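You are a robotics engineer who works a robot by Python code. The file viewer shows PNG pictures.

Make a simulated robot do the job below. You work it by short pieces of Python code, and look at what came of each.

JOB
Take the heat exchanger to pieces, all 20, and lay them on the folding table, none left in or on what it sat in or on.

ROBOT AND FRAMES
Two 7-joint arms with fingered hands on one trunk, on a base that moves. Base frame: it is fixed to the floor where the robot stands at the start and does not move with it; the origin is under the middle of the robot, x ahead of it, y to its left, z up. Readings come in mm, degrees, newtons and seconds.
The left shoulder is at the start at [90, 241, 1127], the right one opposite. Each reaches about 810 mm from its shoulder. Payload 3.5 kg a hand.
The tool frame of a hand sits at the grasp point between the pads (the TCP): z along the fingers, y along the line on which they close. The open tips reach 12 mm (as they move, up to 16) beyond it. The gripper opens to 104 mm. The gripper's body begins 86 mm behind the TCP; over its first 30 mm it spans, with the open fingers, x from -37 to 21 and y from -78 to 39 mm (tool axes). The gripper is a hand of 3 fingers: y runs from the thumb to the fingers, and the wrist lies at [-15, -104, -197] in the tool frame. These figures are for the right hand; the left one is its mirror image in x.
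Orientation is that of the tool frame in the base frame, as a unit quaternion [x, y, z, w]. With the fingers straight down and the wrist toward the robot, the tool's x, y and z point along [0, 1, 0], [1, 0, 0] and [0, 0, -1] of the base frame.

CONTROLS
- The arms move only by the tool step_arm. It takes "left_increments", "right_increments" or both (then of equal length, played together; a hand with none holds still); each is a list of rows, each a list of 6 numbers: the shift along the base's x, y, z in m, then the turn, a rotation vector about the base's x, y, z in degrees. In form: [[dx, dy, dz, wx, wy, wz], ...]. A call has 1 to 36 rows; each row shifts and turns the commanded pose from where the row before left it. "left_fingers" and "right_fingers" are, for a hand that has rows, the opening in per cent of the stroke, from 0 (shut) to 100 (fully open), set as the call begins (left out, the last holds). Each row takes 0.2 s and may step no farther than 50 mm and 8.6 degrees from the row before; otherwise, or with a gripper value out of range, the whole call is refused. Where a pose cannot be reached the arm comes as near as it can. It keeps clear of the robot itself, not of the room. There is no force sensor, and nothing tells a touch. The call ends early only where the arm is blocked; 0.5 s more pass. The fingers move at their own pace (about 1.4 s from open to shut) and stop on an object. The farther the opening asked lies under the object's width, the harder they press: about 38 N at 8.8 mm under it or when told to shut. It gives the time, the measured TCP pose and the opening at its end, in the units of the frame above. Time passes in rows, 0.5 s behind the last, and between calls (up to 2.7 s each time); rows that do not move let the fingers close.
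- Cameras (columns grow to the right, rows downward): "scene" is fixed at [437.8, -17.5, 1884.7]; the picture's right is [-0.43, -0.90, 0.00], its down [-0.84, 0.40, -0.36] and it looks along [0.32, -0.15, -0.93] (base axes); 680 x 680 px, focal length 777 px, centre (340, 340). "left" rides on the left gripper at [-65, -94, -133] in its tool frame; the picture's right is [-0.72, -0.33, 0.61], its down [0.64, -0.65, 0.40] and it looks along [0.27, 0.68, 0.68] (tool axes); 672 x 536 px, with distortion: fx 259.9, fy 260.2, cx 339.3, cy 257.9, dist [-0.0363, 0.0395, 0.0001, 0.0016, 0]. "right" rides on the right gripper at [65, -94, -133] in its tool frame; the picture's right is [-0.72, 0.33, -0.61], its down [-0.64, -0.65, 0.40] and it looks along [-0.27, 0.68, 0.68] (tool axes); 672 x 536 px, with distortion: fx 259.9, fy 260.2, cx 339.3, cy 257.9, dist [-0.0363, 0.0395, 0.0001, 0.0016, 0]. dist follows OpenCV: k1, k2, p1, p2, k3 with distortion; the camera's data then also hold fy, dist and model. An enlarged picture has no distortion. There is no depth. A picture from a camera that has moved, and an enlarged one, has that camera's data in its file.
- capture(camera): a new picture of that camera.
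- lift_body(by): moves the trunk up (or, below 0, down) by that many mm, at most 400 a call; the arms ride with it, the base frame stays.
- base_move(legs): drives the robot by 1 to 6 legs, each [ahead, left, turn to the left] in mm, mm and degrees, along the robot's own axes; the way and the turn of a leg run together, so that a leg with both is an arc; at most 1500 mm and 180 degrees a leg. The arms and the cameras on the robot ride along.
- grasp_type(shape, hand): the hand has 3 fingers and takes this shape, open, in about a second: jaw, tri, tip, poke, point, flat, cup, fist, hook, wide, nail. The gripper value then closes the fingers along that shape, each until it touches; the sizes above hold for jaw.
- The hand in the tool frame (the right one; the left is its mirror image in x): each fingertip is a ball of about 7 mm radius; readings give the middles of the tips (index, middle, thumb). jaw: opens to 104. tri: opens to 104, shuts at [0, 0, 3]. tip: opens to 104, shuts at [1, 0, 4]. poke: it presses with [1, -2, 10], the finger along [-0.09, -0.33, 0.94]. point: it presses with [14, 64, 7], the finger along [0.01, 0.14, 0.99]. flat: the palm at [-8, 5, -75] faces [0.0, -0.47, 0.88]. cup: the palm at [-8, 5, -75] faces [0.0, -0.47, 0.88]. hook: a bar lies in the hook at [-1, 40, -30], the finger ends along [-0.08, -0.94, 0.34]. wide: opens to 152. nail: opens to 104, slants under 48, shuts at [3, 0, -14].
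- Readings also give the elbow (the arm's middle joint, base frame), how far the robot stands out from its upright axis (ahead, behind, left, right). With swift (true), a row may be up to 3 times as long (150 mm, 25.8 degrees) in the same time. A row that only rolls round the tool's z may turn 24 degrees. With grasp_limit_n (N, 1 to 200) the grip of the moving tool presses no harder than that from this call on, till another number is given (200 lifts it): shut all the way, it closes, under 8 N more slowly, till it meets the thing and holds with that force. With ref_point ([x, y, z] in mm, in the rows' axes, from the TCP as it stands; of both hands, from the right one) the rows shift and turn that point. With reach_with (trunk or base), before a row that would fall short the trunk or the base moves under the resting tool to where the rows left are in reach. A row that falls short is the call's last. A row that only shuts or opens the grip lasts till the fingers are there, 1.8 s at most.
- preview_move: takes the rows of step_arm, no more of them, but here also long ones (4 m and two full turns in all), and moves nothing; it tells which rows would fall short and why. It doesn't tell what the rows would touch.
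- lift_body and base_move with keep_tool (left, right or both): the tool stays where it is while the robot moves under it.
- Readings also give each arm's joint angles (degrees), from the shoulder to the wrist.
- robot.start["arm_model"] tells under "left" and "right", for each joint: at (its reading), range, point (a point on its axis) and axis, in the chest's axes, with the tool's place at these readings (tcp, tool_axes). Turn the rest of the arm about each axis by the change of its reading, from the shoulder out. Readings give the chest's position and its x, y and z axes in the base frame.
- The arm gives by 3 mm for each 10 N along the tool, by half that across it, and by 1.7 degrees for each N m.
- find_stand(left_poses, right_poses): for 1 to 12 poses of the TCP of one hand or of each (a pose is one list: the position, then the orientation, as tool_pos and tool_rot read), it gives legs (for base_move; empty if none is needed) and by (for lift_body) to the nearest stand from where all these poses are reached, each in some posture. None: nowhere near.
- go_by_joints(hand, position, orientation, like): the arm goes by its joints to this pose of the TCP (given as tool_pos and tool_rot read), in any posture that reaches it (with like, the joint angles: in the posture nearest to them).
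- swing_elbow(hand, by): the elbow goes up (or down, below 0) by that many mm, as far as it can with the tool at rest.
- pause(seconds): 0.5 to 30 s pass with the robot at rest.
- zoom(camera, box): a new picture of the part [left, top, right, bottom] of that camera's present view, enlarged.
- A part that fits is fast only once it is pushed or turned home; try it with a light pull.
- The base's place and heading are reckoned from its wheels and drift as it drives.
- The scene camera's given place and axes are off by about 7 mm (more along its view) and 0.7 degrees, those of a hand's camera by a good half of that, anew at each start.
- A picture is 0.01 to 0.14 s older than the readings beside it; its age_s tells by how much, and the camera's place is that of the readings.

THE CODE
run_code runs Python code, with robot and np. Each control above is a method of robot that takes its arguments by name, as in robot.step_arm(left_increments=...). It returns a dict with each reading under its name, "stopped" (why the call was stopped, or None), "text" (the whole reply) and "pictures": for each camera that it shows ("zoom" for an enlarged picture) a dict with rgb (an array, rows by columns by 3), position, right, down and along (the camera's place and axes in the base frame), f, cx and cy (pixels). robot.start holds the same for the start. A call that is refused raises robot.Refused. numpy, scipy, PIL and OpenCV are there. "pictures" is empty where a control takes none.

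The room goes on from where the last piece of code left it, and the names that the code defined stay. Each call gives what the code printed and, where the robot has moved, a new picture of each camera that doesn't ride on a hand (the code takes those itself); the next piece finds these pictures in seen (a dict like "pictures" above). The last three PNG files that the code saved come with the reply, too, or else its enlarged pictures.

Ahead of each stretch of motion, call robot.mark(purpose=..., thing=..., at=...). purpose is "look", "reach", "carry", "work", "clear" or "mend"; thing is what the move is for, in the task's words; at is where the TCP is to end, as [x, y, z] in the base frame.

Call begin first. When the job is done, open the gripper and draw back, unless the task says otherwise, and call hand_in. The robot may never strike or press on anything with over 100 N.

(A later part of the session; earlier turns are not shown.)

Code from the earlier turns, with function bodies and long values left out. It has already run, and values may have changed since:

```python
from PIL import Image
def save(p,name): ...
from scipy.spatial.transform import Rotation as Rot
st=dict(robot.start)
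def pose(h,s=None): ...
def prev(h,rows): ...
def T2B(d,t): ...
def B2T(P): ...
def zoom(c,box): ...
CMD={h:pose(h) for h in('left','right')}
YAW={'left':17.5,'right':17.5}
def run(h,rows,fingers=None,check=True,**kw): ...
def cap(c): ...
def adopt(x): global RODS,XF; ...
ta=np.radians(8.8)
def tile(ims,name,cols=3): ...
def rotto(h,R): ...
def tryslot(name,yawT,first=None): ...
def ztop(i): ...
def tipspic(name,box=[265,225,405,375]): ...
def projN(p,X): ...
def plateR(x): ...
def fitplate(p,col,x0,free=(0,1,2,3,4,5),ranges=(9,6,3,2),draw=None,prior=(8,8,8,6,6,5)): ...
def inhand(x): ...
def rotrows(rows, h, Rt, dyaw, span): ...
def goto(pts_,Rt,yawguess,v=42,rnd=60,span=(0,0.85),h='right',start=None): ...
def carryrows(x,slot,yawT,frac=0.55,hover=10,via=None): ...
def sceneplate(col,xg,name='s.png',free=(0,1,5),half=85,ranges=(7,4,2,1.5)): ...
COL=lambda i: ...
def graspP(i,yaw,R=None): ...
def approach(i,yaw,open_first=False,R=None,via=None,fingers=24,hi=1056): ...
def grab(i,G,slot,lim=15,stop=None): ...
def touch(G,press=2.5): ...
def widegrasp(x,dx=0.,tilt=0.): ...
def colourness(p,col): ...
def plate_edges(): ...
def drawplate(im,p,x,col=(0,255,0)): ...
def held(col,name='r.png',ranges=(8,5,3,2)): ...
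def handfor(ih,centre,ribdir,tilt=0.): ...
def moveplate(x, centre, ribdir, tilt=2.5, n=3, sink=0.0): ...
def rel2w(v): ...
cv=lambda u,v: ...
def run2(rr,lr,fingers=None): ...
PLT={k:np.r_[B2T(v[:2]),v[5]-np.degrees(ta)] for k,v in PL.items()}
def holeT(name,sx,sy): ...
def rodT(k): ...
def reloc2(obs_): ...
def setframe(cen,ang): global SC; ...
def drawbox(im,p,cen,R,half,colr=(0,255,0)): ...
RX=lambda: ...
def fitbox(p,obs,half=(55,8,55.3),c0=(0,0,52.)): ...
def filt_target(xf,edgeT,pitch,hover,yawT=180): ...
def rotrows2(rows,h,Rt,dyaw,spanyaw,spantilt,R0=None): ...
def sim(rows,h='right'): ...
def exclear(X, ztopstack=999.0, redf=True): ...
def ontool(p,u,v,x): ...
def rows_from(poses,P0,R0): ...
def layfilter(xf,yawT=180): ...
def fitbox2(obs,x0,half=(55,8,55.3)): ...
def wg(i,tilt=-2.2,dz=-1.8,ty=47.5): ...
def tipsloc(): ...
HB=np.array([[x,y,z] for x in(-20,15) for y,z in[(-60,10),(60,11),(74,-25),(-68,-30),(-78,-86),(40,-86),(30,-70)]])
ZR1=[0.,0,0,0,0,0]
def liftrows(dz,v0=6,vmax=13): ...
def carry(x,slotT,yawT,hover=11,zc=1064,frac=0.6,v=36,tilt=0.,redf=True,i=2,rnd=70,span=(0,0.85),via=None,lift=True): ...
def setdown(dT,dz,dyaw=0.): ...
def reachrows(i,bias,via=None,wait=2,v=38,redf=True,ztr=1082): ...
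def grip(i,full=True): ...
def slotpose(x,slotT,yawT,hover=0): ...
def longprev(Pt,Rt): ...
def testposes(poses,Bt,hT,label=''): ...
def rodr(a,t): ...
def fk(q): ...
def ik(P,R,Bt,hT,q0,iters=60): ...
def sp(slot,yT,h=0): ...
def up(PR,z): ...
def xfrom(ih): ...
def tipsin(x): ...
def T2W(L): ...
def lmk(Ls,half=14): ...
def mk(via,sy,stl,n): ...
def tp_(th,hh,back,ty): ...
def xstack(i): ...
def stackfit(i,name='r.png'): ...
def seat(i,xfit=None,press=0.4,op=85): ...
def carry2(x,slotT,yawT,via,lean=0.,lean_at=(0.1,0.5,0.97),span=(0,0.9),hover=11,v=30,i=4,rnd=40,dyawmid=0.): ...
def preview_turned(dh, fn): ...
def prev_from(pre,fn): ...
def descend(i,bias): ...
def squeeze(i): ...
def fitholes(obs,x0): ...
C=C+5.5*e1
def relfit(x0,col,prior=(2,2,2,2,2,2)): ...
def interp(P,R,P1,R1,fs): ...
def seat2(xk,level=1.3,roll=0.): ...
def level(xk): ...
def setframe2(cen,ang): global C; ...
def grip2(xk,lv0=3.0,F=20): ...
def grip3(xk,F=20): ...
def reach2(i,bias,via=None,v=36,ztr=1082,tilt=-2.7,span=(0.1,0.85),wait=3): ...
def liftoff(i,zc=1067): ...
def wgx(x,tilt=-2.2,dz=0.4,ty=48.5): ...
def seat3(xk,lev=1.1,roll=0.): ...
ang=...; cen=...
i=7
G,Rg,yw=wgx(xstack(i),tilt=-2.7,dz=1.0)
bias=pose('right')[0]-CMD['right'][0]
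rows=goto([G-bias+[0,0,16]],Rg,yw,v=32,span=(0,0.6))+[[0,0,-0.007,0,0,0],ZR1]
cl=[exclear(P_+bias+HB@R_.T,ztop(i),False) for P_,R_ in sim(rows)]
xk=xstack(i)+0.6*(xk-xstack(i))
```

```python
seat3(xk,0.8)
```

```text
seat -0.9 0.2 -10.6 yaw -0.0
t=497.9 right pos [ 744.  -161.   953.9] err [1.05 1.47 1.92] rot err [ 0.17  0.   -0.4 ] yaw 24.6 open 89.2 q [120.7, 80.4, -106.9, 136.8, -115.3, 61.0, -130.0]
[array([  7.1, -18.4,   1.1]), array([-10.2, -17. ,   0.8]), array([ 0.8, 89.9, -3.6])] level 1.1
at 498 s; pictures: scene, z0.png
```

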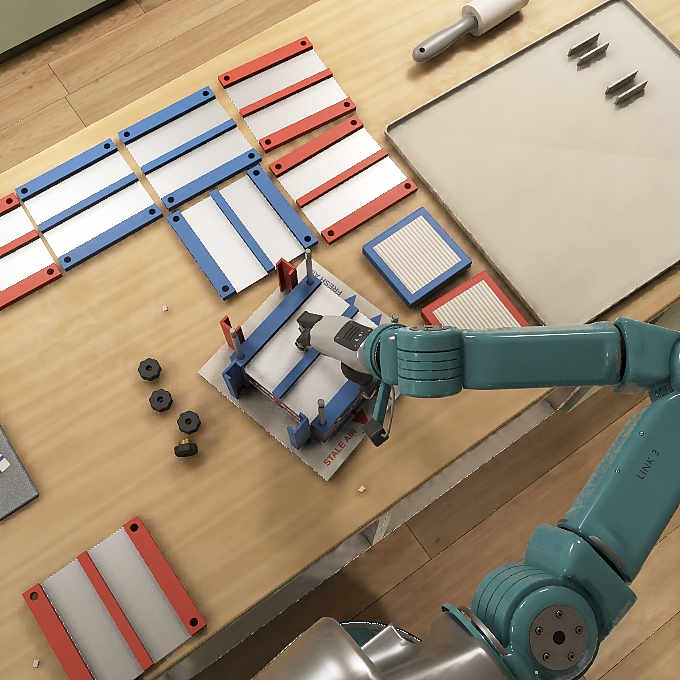

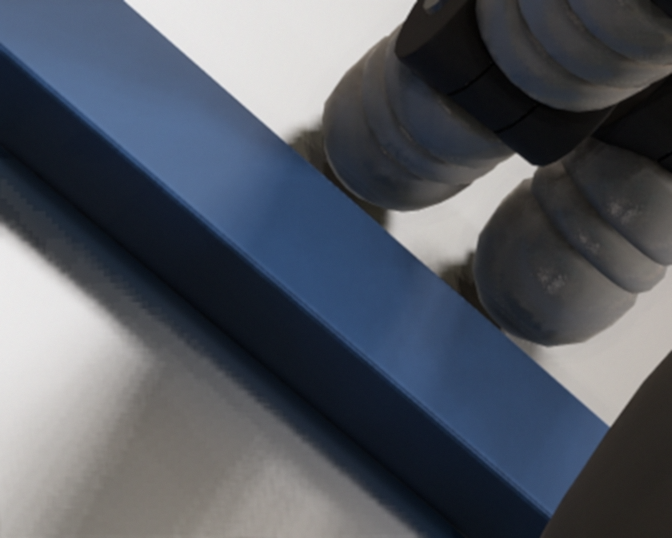

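```python
run('right',[ZR1]*3,fingers=0,grasp_limit_n=32)
print(st['right_fingertips']);print(tipsin(xk),'level %.1f'%level(xk));save(zoom('right',[300,235,370,291]),'z0.png')
```

```text
t=499.3 right pos [ 744.3 -161.5  953.1] err [1.35 0.97 1.12] rot err [ 0.01 -0.03 -0.4 ] yaw 24.6 open 80.4 q [120.7, 80.4, -106.9, 136.8, -115.2, 61.0, -130.2]
[[5.9, 47.4, 4.1], [-10.7, 47.2, 4.1], [0.4, -47.4, 2.8]]
[array([  5.6, -12.7,  -0.2]), array([-11. , -12.5,  -0.2]), array([ 0.1, 82. , -3.4])] level 0.3
at 499 s; pictures: scene, z0.png
```

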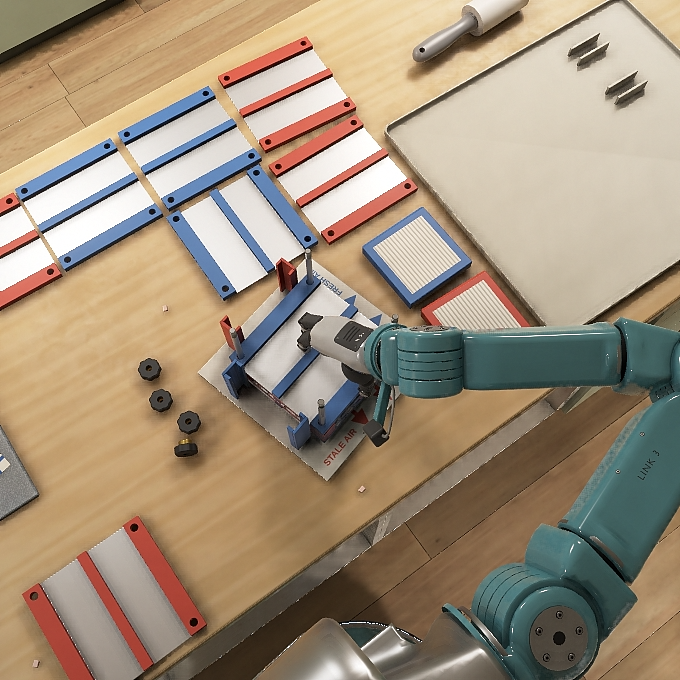

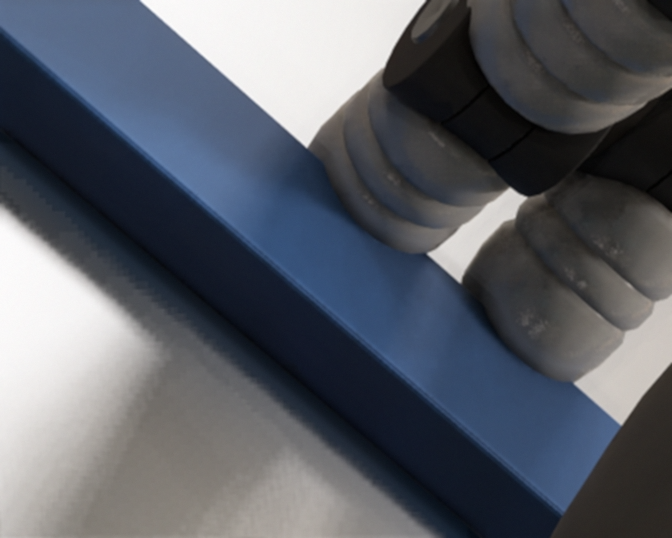

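```python
robot.mark(purpose='carry',thing='heat exchanger plate 8',at=[float(a) for a in np.r_[T2B(410,110),915]])
P0g=pose('right')[0].copy();R0g=pose('right')[1].copy()
run('right',[[0,0,d/1000,0,0,0] for d in (2,3,4,7,10,12,12,8)])
print(st['right_fingertips'],pose('right')[0]-P0g,np.degrees(Rot.from_matrix(pose('right')[1]@R0g.T).as_rotvec()))
save(zoom('right',[300,235,370,291]),'z.png');tile([np.asarray(Image.open('z0.png')),np.asarray(Image.open('z.png'))],'z.png',2)
x=held(COL(i));print(x[:2]-C)
```

```text
t=501.4 right pos [ 743.8 -163.2 1010.6] err [ 0.85 -0.73  0.62] rot err [ 0.04  0.22 -0.24] yaw 24.6 open 79.8 q [131.1, 79.3, -104.9, 134.5, -102.9, 67.1, -134.6]
[[5.9, 47.4, 4.1], [-10.7, 47.2, 4.1], [1.1, -46.3, 3.0]] [-0.5 -1.7 57.5] [0.03 0.25 0.16]
plate [ 776.43 -145.1  1007.54   -2.55   -0.97  112.09] inl (78, 91) in tool [ 3.2  37.01  4.69] tilt(tool) [ 0.15 -2.72] dyaw -2.0 open 79.8
[-0.2   2.61]
at 501 s; pictures: scene, z.png, r.png
```

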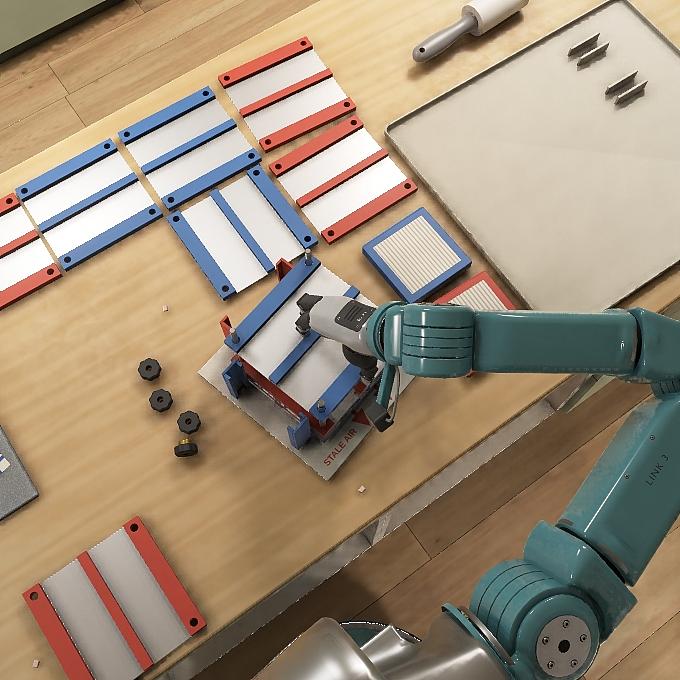

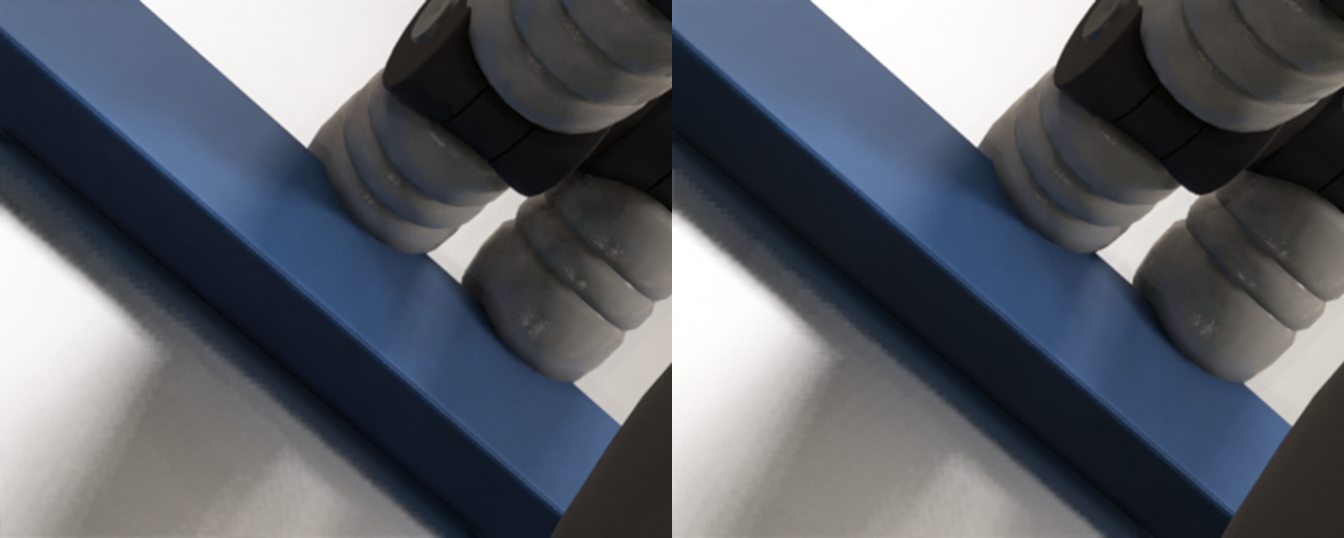

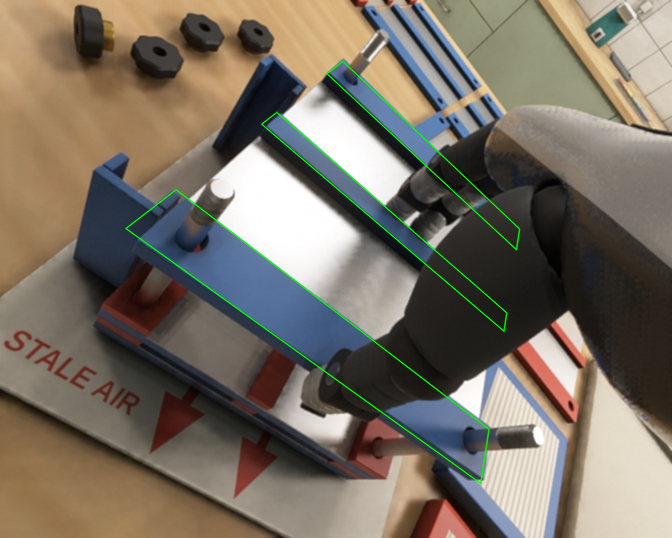

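```python
run('right',[[0.0002,0.0008,0.005,0,0,0],[0.0001,0.0006,0.009,0,0,0],[0,0.0002,0.011,0,0,0],[0,0,0.011,0,0,0],[0,0,0.012,0,0,0],[0,0,0.009,0,0,0]])
print(st['right_fingertips'],pose('right')[0]-P0g,np.degrees(Rot.from_matrix(pose('right')[1]@R0g.T).as_rotvec()))
save(zoom('right',[300,235,370,291]),'z.png');tile([np.asarray(Image.open('z0.png')),np.asarray(Image.open('z.png'))],'z.png',2)
x=held(COL(i));print(x[:2]-C)
```

```text
t=503.1 right pos [ 744.1 -160.  1067.1] err [0.85 0.87 0.12] rot err [ 0.13  0.16 -0.24] yaw 24.6 open 80.0 q [135.8, 75.8, -98.4, 130.1, -93.5, 74.0, -136.9]
[[5.9, 47.4, 4.1], [-10.7, 47.2, 4.1], [-0.5, -47.2, 2.8]] [ -0.2   1.5 114. ] [0.12 0.19 0.16]
plate [ 778.61 -144.86 1062.89   -0.96   -0.71  114.01] inl (94, 107) in tool [-0.27 37.46  5.92] tilt(tool) [-0.26 -1.16] dyaw -0.1 open 80.0
[1.98 2.85]
at 503 s; pictures: scene, z.png, r.png
```

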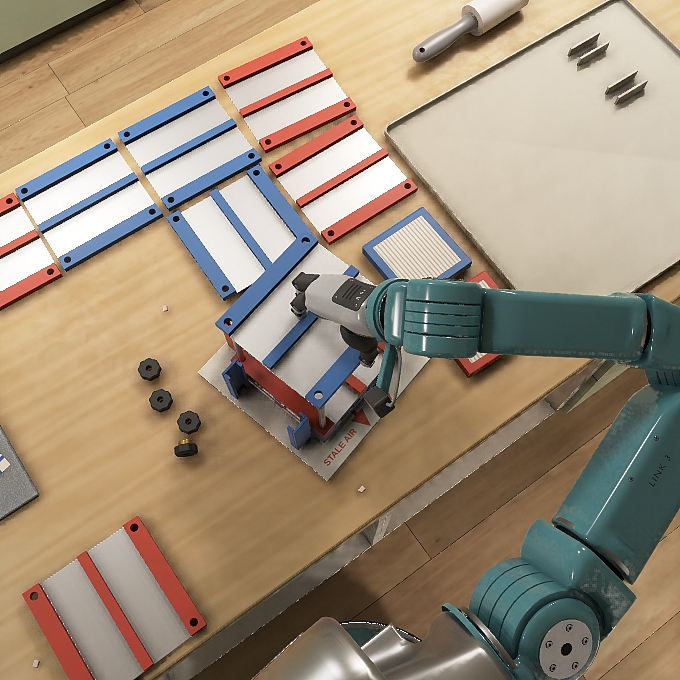

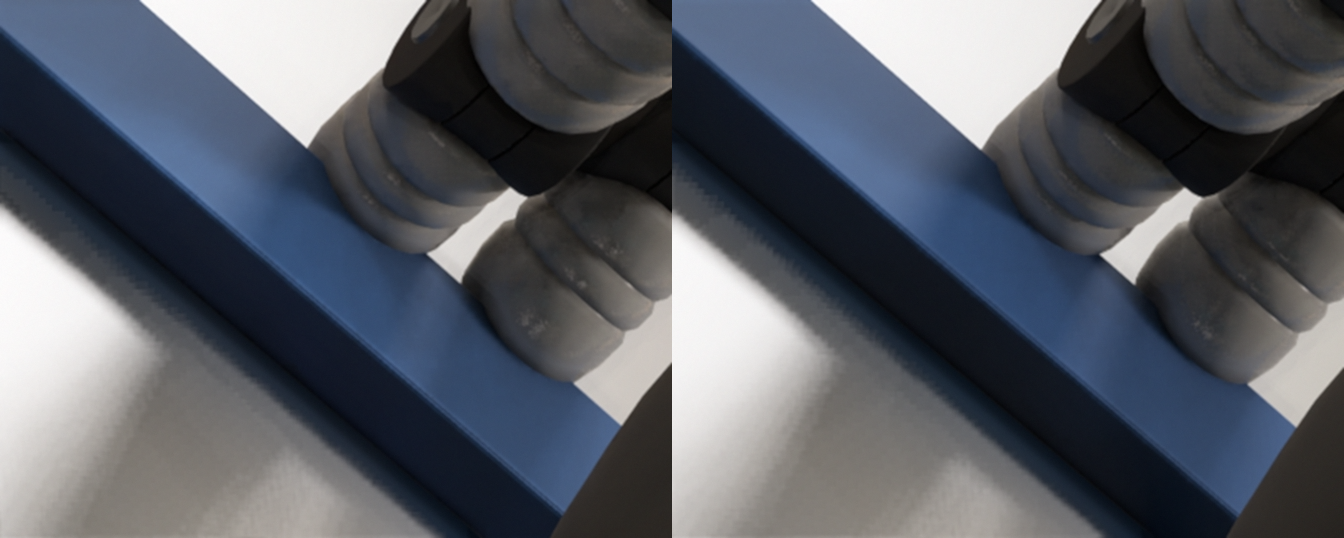

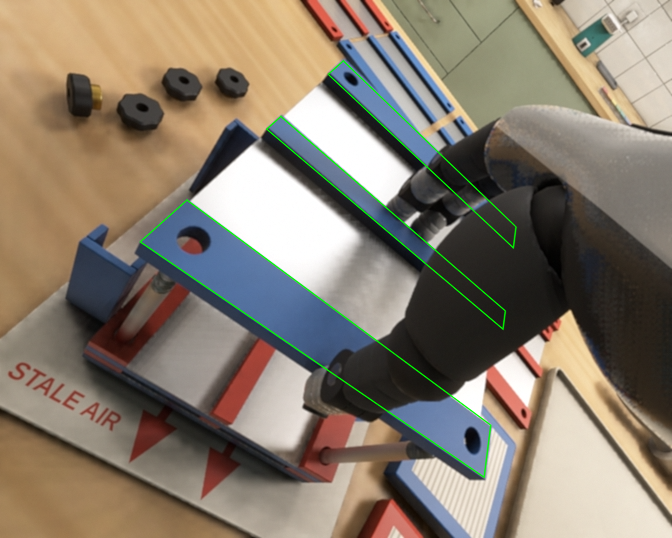

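```python
BIAS=pose('right')[0]-CMD['right'][0]
rows,cl,Pt=carry2(x,(442,124.5),0,via=[(370,78,1063),(438,121,1010)],span=(0.05,0.8),rnd=50,v=27,i=i,hover=13)
print(len(rows),cl,Pt);print(np.round(np.array(rows)*[1000,1000,1000,1,1,1],1))
print(prev('right',rows))
```

```text
15 [11. 11. 12. 12. 12. 12. 14. 33. 41. 40. 45. 52. 55. 48. 46.] [942.41  20.52 925.27]
[[ 11.3  10.4   0.    0.    0.   -0.4]
 [ 18.8  17.4   0.    0.1   0.1  -1.4]
 [ 18.8  17.4   0.    0.1   0.1  -1.4]
 [ 18.8  17.4   0.    0.1   0.1  -1.4]
 [ 18.8  17.4   0.    0.1   0.1  -1.4]
 [ 18.8  17.4  -0.2   0.1   0.1  -1.4]
 [ 18.7  17.1  -3.2   0.1   0.1  -1.4]
 [ 18.3  16.4  -7.2   0.1   0.1  -1.4]
 [ 17.3  15.2 -11.1   0.1   0.1  -1.4]
 [ 15.7  13.5 -14.9   0.1   0.1  -1.4]
 [ 12.3  10.7 -19.6   0.1   0.1  -1.4]
 [  7.5   6.7 -23.4   0.1   0.   -1.4]
 [  2.8   2.7 -25.2   0.    0.    0. ]
 [  1.    1.2 -25.5   0.    0.    0. ]
 [  0.4   0.5 -11.5   0.    0.    0. ]]
every row is in reach
right fingertips at the last pose, as now bent (base frame): [[990.0, 34.0, 925.0], [992.0, 17.0, 924.0], [898.0, 15.0, 922.0]]
at 503 s; pictures: scene
```

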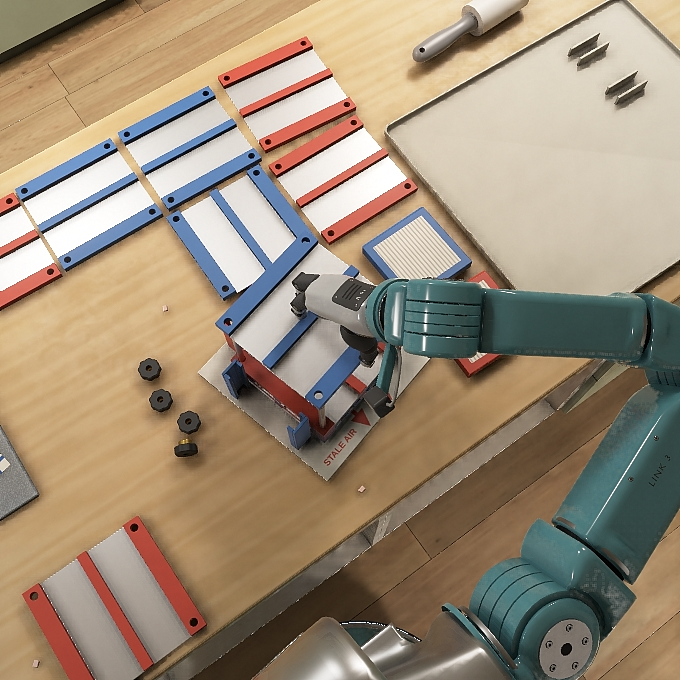

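```python
run('right',rows)
print(st['right_fingertips'])
x=held(COL(i));print(B2T(x[:2]),x[2],x[5]-np.degrees(ta))
```

```text
t=507.1 right pos [945.4  20.3 923.6] err [ 2.99 -0.22 -1.67] rot err [0.17 0.07 0.07] yaw 8.7 open 79.2 q [112.4, 24.9, -109.6, 78.3, -112.9, 55.7, -112.5]
[[5.7, 46.9, 3.7], [-10.7, 47.2, 4.1], [-0.5, -47.2, 2.8]]
plate [982.72  26.82 920.95   2.46  -0.12  98.43] inl (89, 98) in tool [ 0.89 37.74  4.2 ] tilt(tool) [-0.48  2.42] dyaw 0.0 open 79.2
[444.17 124.28] 920.949360292819 90.10272387361199
at 507 s; pictures: scene, r.png
```

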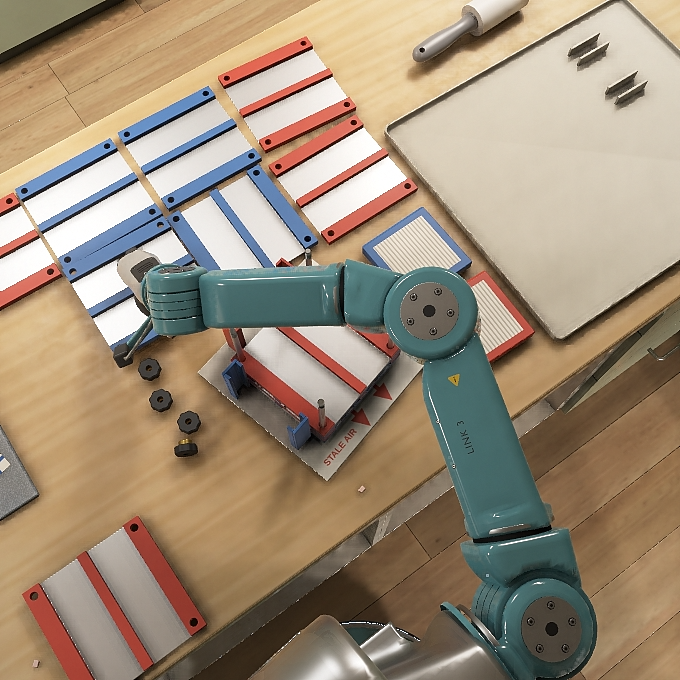

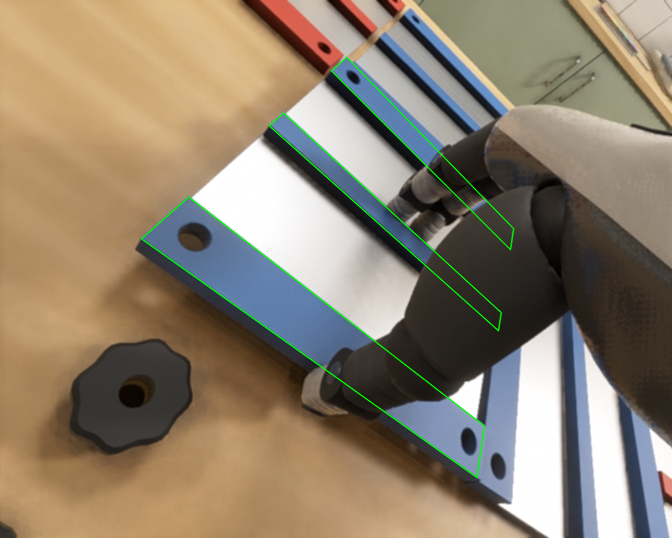

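```python
xs_=sceneplate(COL(i),np.r_[x[:3],0,0,x[5]])
```

```text
scene: T [443.69 122.14] z 920.9 rot -0.1 (62, 82)
at 507 s; pictures: s.png
```

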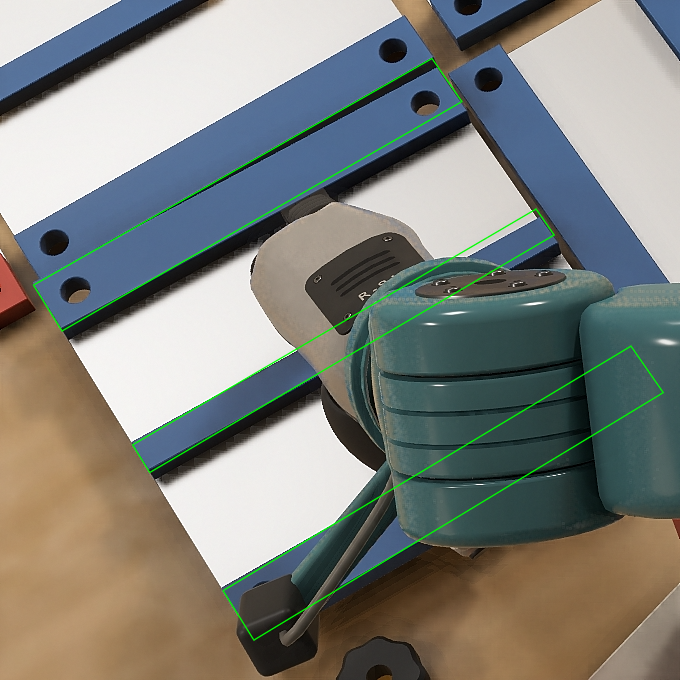

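```python
run('right',setdown((-1.5,2.0),10.5))
print(st['right_fingertips'])
x=held(COL(i));print(B2T(x[:2]),x[2],x[5]-np.degrees(ta))
```

```text
t=508.0 right pos [941.6  23.4 916.1] err [0.96 1.11 1.33] rot err [0.25 0.15 0.08] yaw 8.7 open 79.6 q [111.8, 24.8, -110.0, 79.1, -114.1, 55.5, -111.1]
[[6.0, 46.7, 4.5], [-11.4, 47.9, 3.8], [-0.9, -47.5, 2.6]]
plate [978.96  27.81 912.66   2.62   0.33  99.31] inl (80, 102) in tool [-1.24 37.44  4.86] tilt(tool) [-0.06  2.64] dyaw 0.9 open 79.6
[440.59 125.8 ] 912.6648497538109 90.99057626715086
at 508 s; pictures: scene, r.png
```

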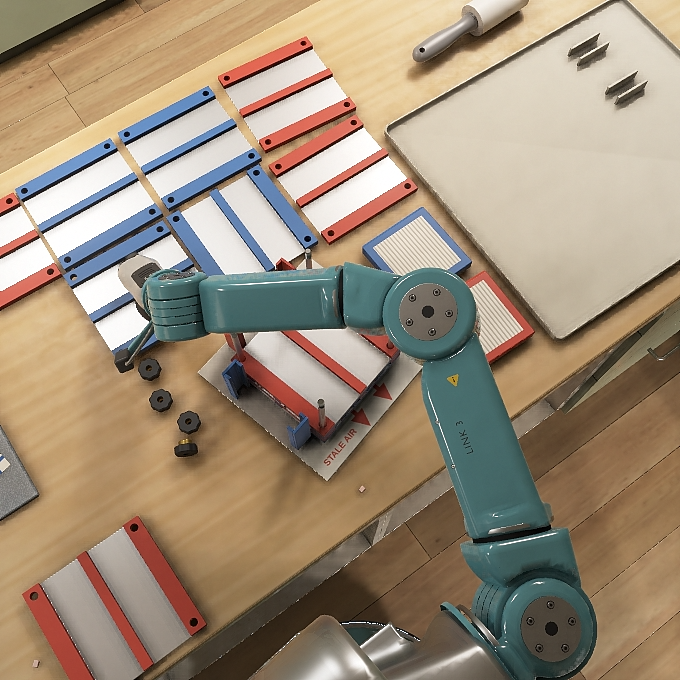

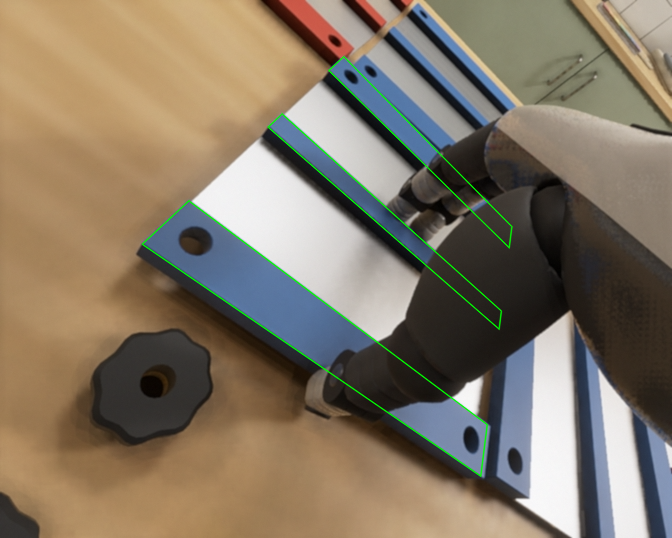

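```python
i=8;bias=np.array([1.0,0.5,1.2])
rows,G=reach2(i,bias);print(G);print(np.round(np.array(rows)*[1000,1000,1000,1,1,1],1));print(prev('right',rows))
```

```text
19 clear [40. 40. 40. 42. 41. 37. 37. 48. 34. 35. 46. 51. 55. 42. 27. 26. 10.  3.  3.]
[ 761.76 -115.55  944.55]
[[  0.    0.    0.    0.    0.    0. ]
 [  0.    0.    0.    0.    0.    0. ]
 [  0.    0.    0.    0.    0.    0. ]
 [  0.    0.    9.    0.    0.    0. ]
 [ -5.6  -4.3  19.9   0.    0.    0. ]
 [ -9.4  -7.2  33.1  -0.1  -0.   -5.3]
 [ -9.5  -7.3  33.1  -0.1  -0.   -7.6]
 [-13.  -10.   31.   -0.1  -0.   -7.6]
 [-20.1 -15.5  24.1  -0.1   0.   -7.6]
 [-25.6 -19.7  13.3  -0.1   0.   -7.6]
 [-27.7 -21.3   3.3  -0.1   0.   -7.6]
 [-27.9 -21.4  -0.2  -0.1   0.1  -7.6]
 [-27.  -20.8  -6.5  -0.1   0.1  -7.6]
 [-13.6 -10.4 -29.2  -0.1   0.1  -7.6]
 [ -0.5  -0.4 -35.1  -0.1   0.1  -7.6]
 [  0.    0.  -35.2  -0.    0.   -0.4]
 [  0.    0.  -15.8   0.    0.    0. ]
 [  0.    0.   -7.    0.    0.    0. ]
 [  0.    0.    0.    0.    0.    0. ]]
every row is in reach
right fingertips at the last pose, as now bent (base frame): [[787.0, -156.0, 952.0], [772.0, -164.0, 952.0], [742.0, -73.0, 949.0]]
at 508 s; pictures: scene
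```

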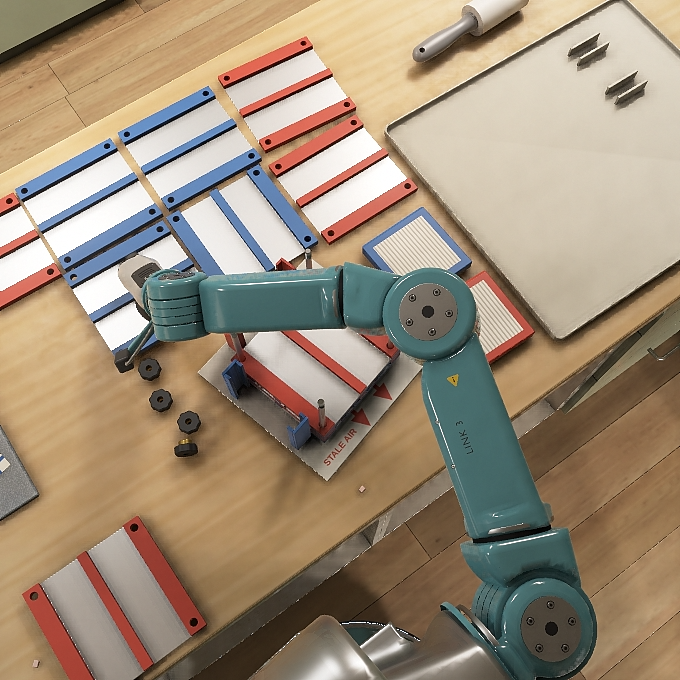

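```python
robot.mark(purpose='reach',thing='heat exchanger plate 9',at=[float(a) for a in G])
run('right',rows,fingers=87)
xk=stackfit(i);xk=xstack(i)+0.6*(xk-xstack(i));print(tipsin(xk),level(xk))
xs_=sceneplate('blue' if COL(7)=='blue' else COL(7),np.r_[T2B(441,125),910,0,0,np.degrees(ta)+90])
```

```text
t=512.8 right pos [ 762.4 -116.1  954.9] err [ 1.64 -0.05  2.55] rot err [ 0.06 -0.23 -0.21] yaw -65.4 open 88.8 q [133.7, 27.9, -125.6, 114.3, -89.2, 97.5, -28.1]
stack fit off [1.58 1.87 0.  ] 1.04 (39, 65)
[array([  4. , -19.1,  11. ]), array([-12.5, -18.8,  11.6]), array([ 0.6, 85.9,  8. ])] 11.588357830132109
scene: T [440.11 124.48] z 910.0 rot 0.7 (92, 134)
at 513 s; pictures: scene, r.png, s.png
```

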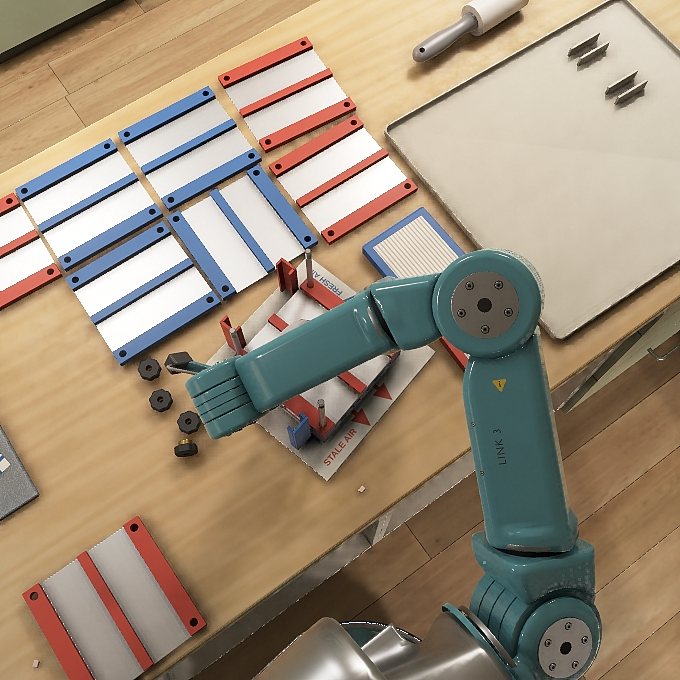

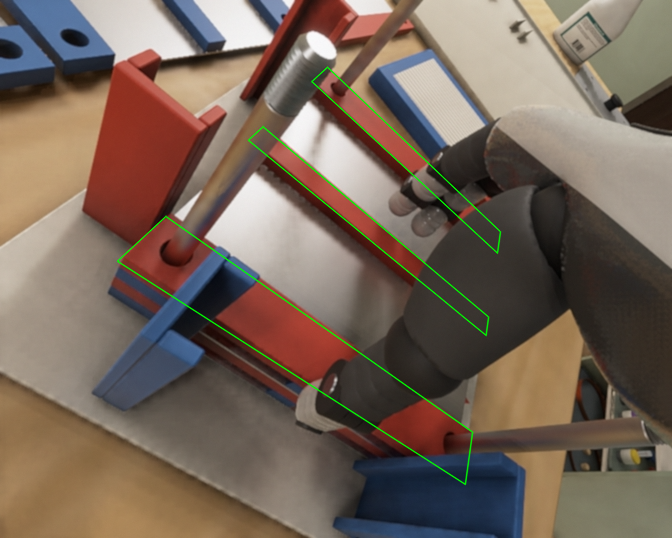

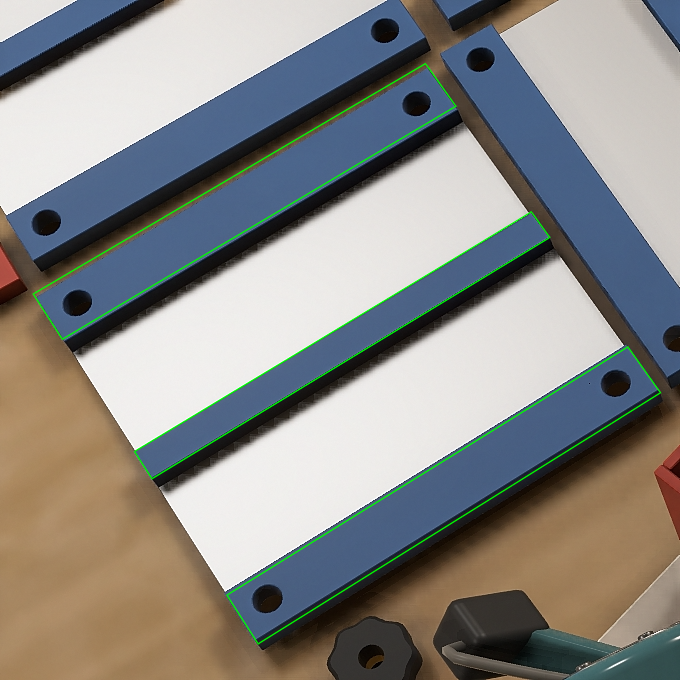

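```python
PLT['C1']=np.array([440.1,124.5,90.7])
seat3(xk,0.7)
```

```text
seat 0.7 3.3 -10.9 yaw 0.8
t=513.9 right pos [ 762.5 -112.7  943.5] err [2.38 0.4  2.04] rot err [ 0.05 -0.22 -0.3 ] yaw -64.7 open 88.8 q [132.4, 27.2, -125.9, 114.4, -90.2, 96.8, -27.3]
[array([  6.1, -16. ,  -0.4]), array([-10.4, -15.9,   0.2]), array([ 1.5, 88.9, -3.5])] level 0.2
at 514 s; pictures: scene, z0.png
```

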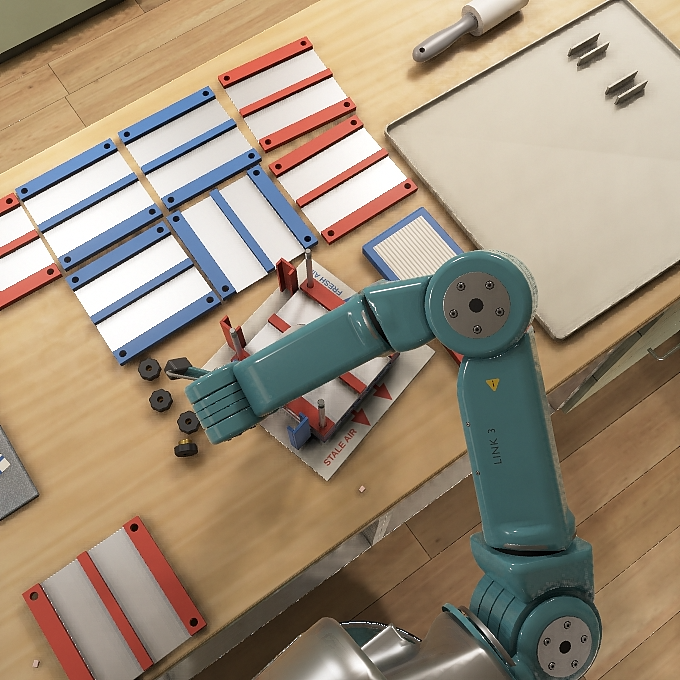

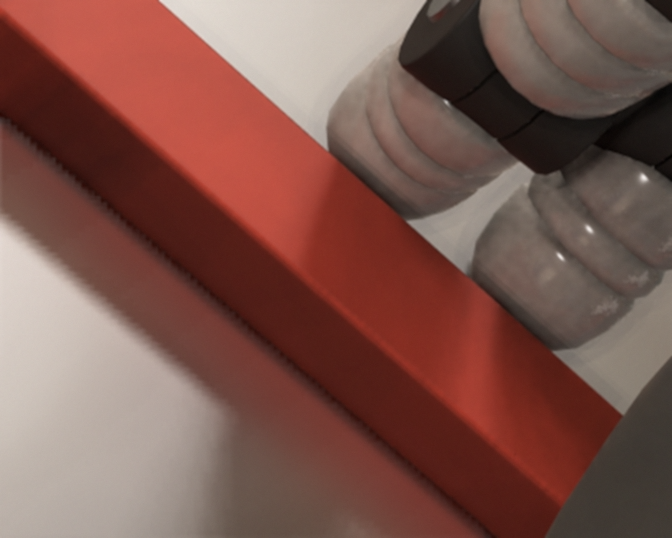

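```python
cap('right');print(st['right_fingertips'],st['right_opening'],pose('right')[0],level(xk))
```

```text
[[5.3, 52.4, 4.5], [-11.2, 52.4, 3.8], [0.3, -52.5, 2.5]] 88.8 [ 762.5 -112.7  943.5] 0.1898293640841757
at 514 s; pictures: none, as the robot has not moved
```

```python
run('right',[[0,0,0.0004,0,0,0],ZR1,ZR1],fingers=0,grasp_limit_n=32)
print(st['right_fingertips']);print(tipsin(xk),'level %.1f'%level(xk));save(zoom('right',[300,235,370,291]),'z0.png')
```

```text
t=515.2 right pos [ 761.5 -111.9  945.3] err [1.38 1.2  3.44] rot err [ 0.14 -0.09 -0.52] yaw -64.7 open 82.9 q [132.5, 27.3, -125.8, 114.4, -90.1, 96.8, -27.4]
[[5.6, 47.8, 4.5], [-11.4, 48.1, 4.9], [0.6, -46.8, 3.9]]
[array([  5.6, -10.3,   1.1]), array([-11.4, -10.4,   0.6]), array([ 1.4, 84.3, -2.7])] level 1.9
at 515 s; pictures: scene, z0.png
```

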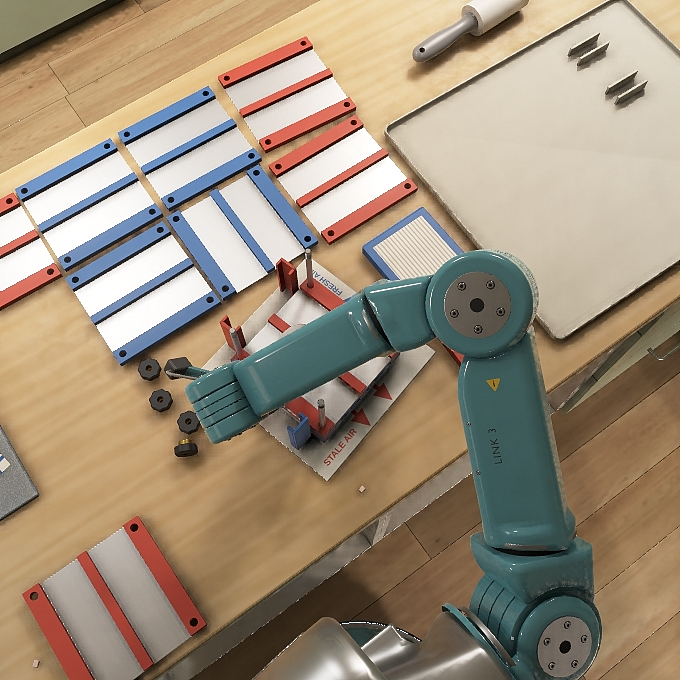

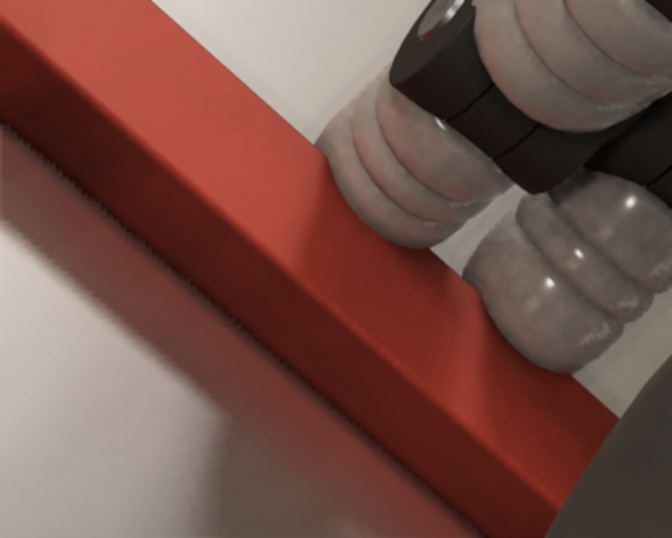

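```python
robot.mark(purpose='carry',thing='heat exchanger plate 9',at=[float(a) for a in np.r_[T2B(88,212),912]])
def chk():
    print(st['right_fingertips'],pose('right')[0]-P0g,np.degrees(Rot.from_matrix(pose('right')[1]@R0g.T).as_rotvec()))
    save(zoom('right',[300,235,370,291]),'z.png');tile([np.asarray(Image.open('z0.png')),np.asarray(Image.open('z.png'))],'z.png',2)
    x=held(COL(i))
    if x is not None: print('from rods',x[:2]-C)
    return x
P0g=pose('right')[0].copy();R0g=pose('right')[1].copy()
run('right',[[0,0,d/1000,0,0,0] for d in (2,3,4,7,10,12,12,12,8)])
x=chk()
```

```text
t=517.4 right pos [ 762.1 -113.1 1013.7] err [ 1.98 -0.    1.84] rot err [ 0.16 -0.2  -0.41] yaw -64.7 open 82.6 q [140.6, 28.7, -122.3, 112.4, -83.6, 101.8, -34.3]
[[5.6, 47.8, 4.5], [-11.4, 48.1, 4.9], [0.1, -46.8, 3.6]] [ 0.6 -1.2 68.4] [ 0.02 -0.11  0.11]
plate [ 778.67 -146.49 1010.52   -0.28    1.63   23.69] inl (69, 86) in tool [ 1.15 37.07  4.9 ] tilt(tool) [ 0.42 -1.59] dyaw -0.9 open 82.6
from rods [2.04 1.22]
at 517 s; pictures: scene, z.png, r.png
```

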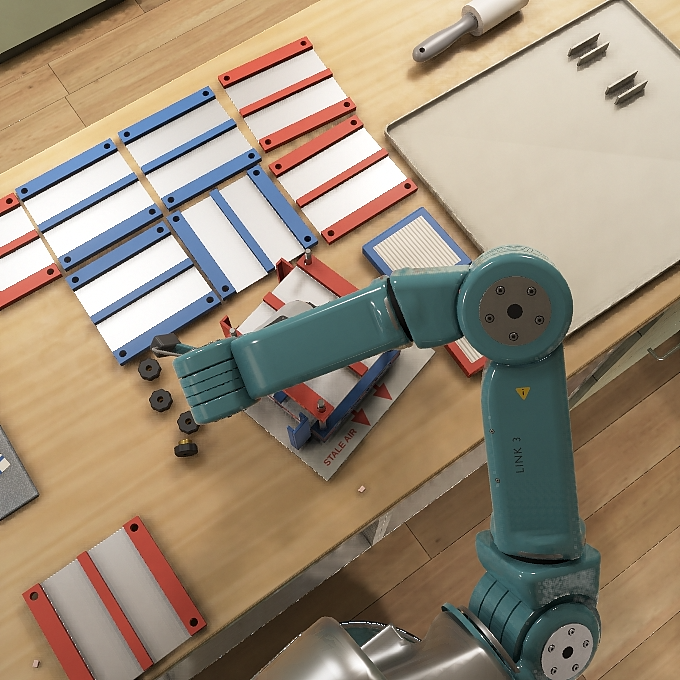

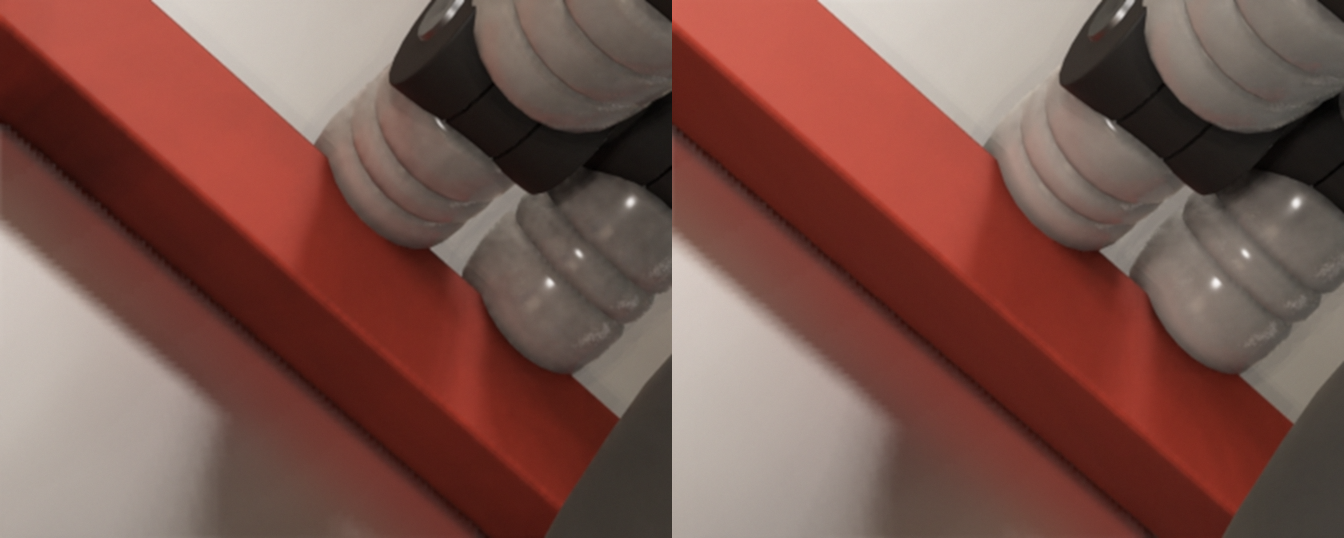

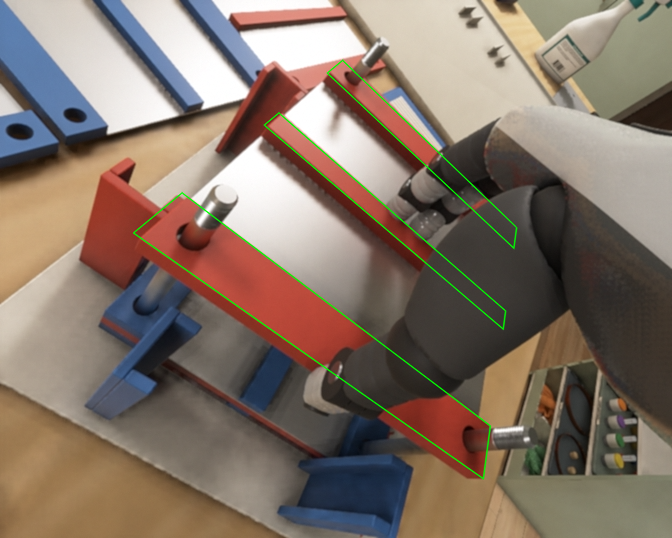

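```python
run('right',[[-0.0002,-0.0002,0.006,0,0,0],[-0.0001,-0.0002,0.010,0,0,0],[0,0,0.011,0,0,0],[0,0,0.011,0,0,0],[0,0,0.010,0,0,0],[0,0,0.006,0,0,0]])
x=chk()
```

```text
t=519.0 right pos [ 760.9 -112.6 1066.2] err [1.08 0.9  0.34] rot err [ 0.14 -0.08 -0.3 ] yaw -64.7 open 82.6 q [145.3, 29.1, -118.8, 108.8, -79.8, 106.9, -39.8]
[[5.6, 47.8, 4.5], [-11.4, 48.1, 4.9], [0.1, -46.8, 3.6]] [ -0.6  -0.7 120.9] [-0.    0.01  0.22]
plate [ 775.98 -148.38 1062.21   -0.69    1.46   23.98] inl (79, 95) in tool [-1.27 38.59  5.75] tilt(tool) [-0.01 -1.61] dyaw -0.7 open 82.6
from rods [-0.66 -0.68]
at 519 s; pictures: scene, z.png, r.png
```

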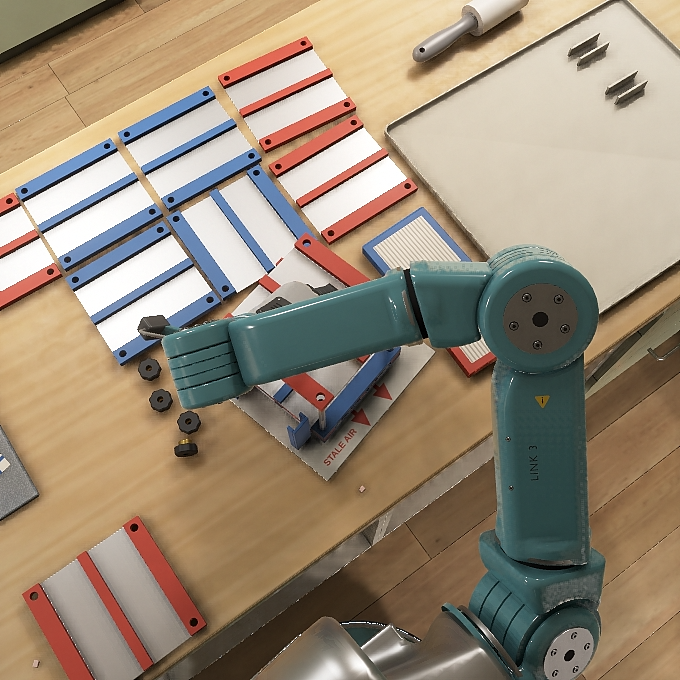

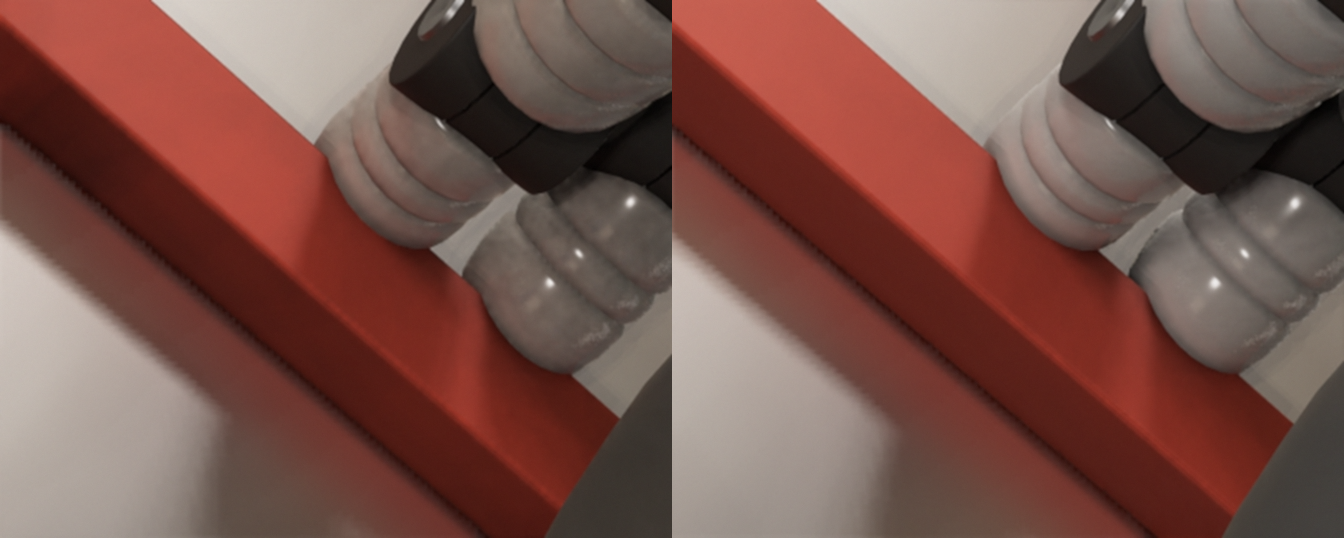

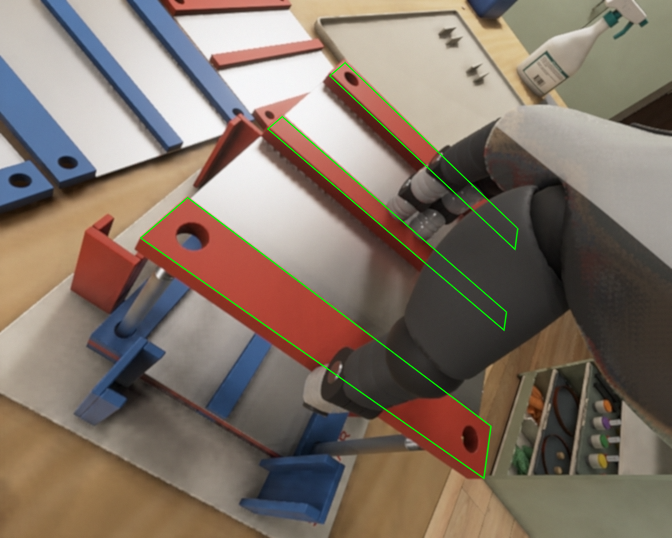

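```python
BIAS=np.array([1.5,0.5,1.2])
rows,cl,Pt=carry2(x,(90,176),-90,via=[(112,143,1062),(91,176,1015)],span=(0.05,0.7),rnd=40,v=27,i=i,hover=13)
print(len(rows),cl,Pt);print(np.round(np.array(rows)*[1000,1000,1000,1,1,1],1))
print(prev('right',rows)[-600:] if isinstance(prev('right',rows),str) else '')
```

```text
14 [10. 10. 11. 13. 12. 12. 17. 36. 32. 21. 24. 24. 21. 12.] [618.32  64.74 923.83]
[[ -9.4  12.2  -0.1   0.   -0.1  -0.5]
 [-15.7  20.4  -0.1   0.1  -0.2  -1.8]
 [-15.7  20.4  -0.1   0.1  -0.2  -1.8]
 [-15.7  20.4  -0.1   0.1  -0.2  -1.8]
 [-15.7  20.4  -0.1   0.1  -0.2  -1.8]
 [-15.7  20.4  -0.1   0.1  -0.2  -1.8]
 [-15.7  20.2  -2.2   0.1  -0.2  -1.8]
 [-14.9  18.6  -9.4   0.1  -0.2  -1.8]
 [-11.7  13.9 -17.9   0.   -0.2  -1.8]
 [ -7.1   8.1 -23.3   0.   -0.2  -1.4]
 [ -3.    3.1 -25.3   0.    0.    0. ]
 [ -0.5   0.2 -25.7   0.    0.    0. ]
 [ -0.3  -0.  -25.8   0.    0.    0. ]
 [ -0.1  -0.  -11.6   0.    0.    0. ]]
every row is in reach
right fingertips at the last pose, as now bent (base frame): [[634.0, 19.0, 924.0], [617.0, 16.0, 923.0], [613.0, 112.0, 921.0]]
at 519 s; pictures: scene
```

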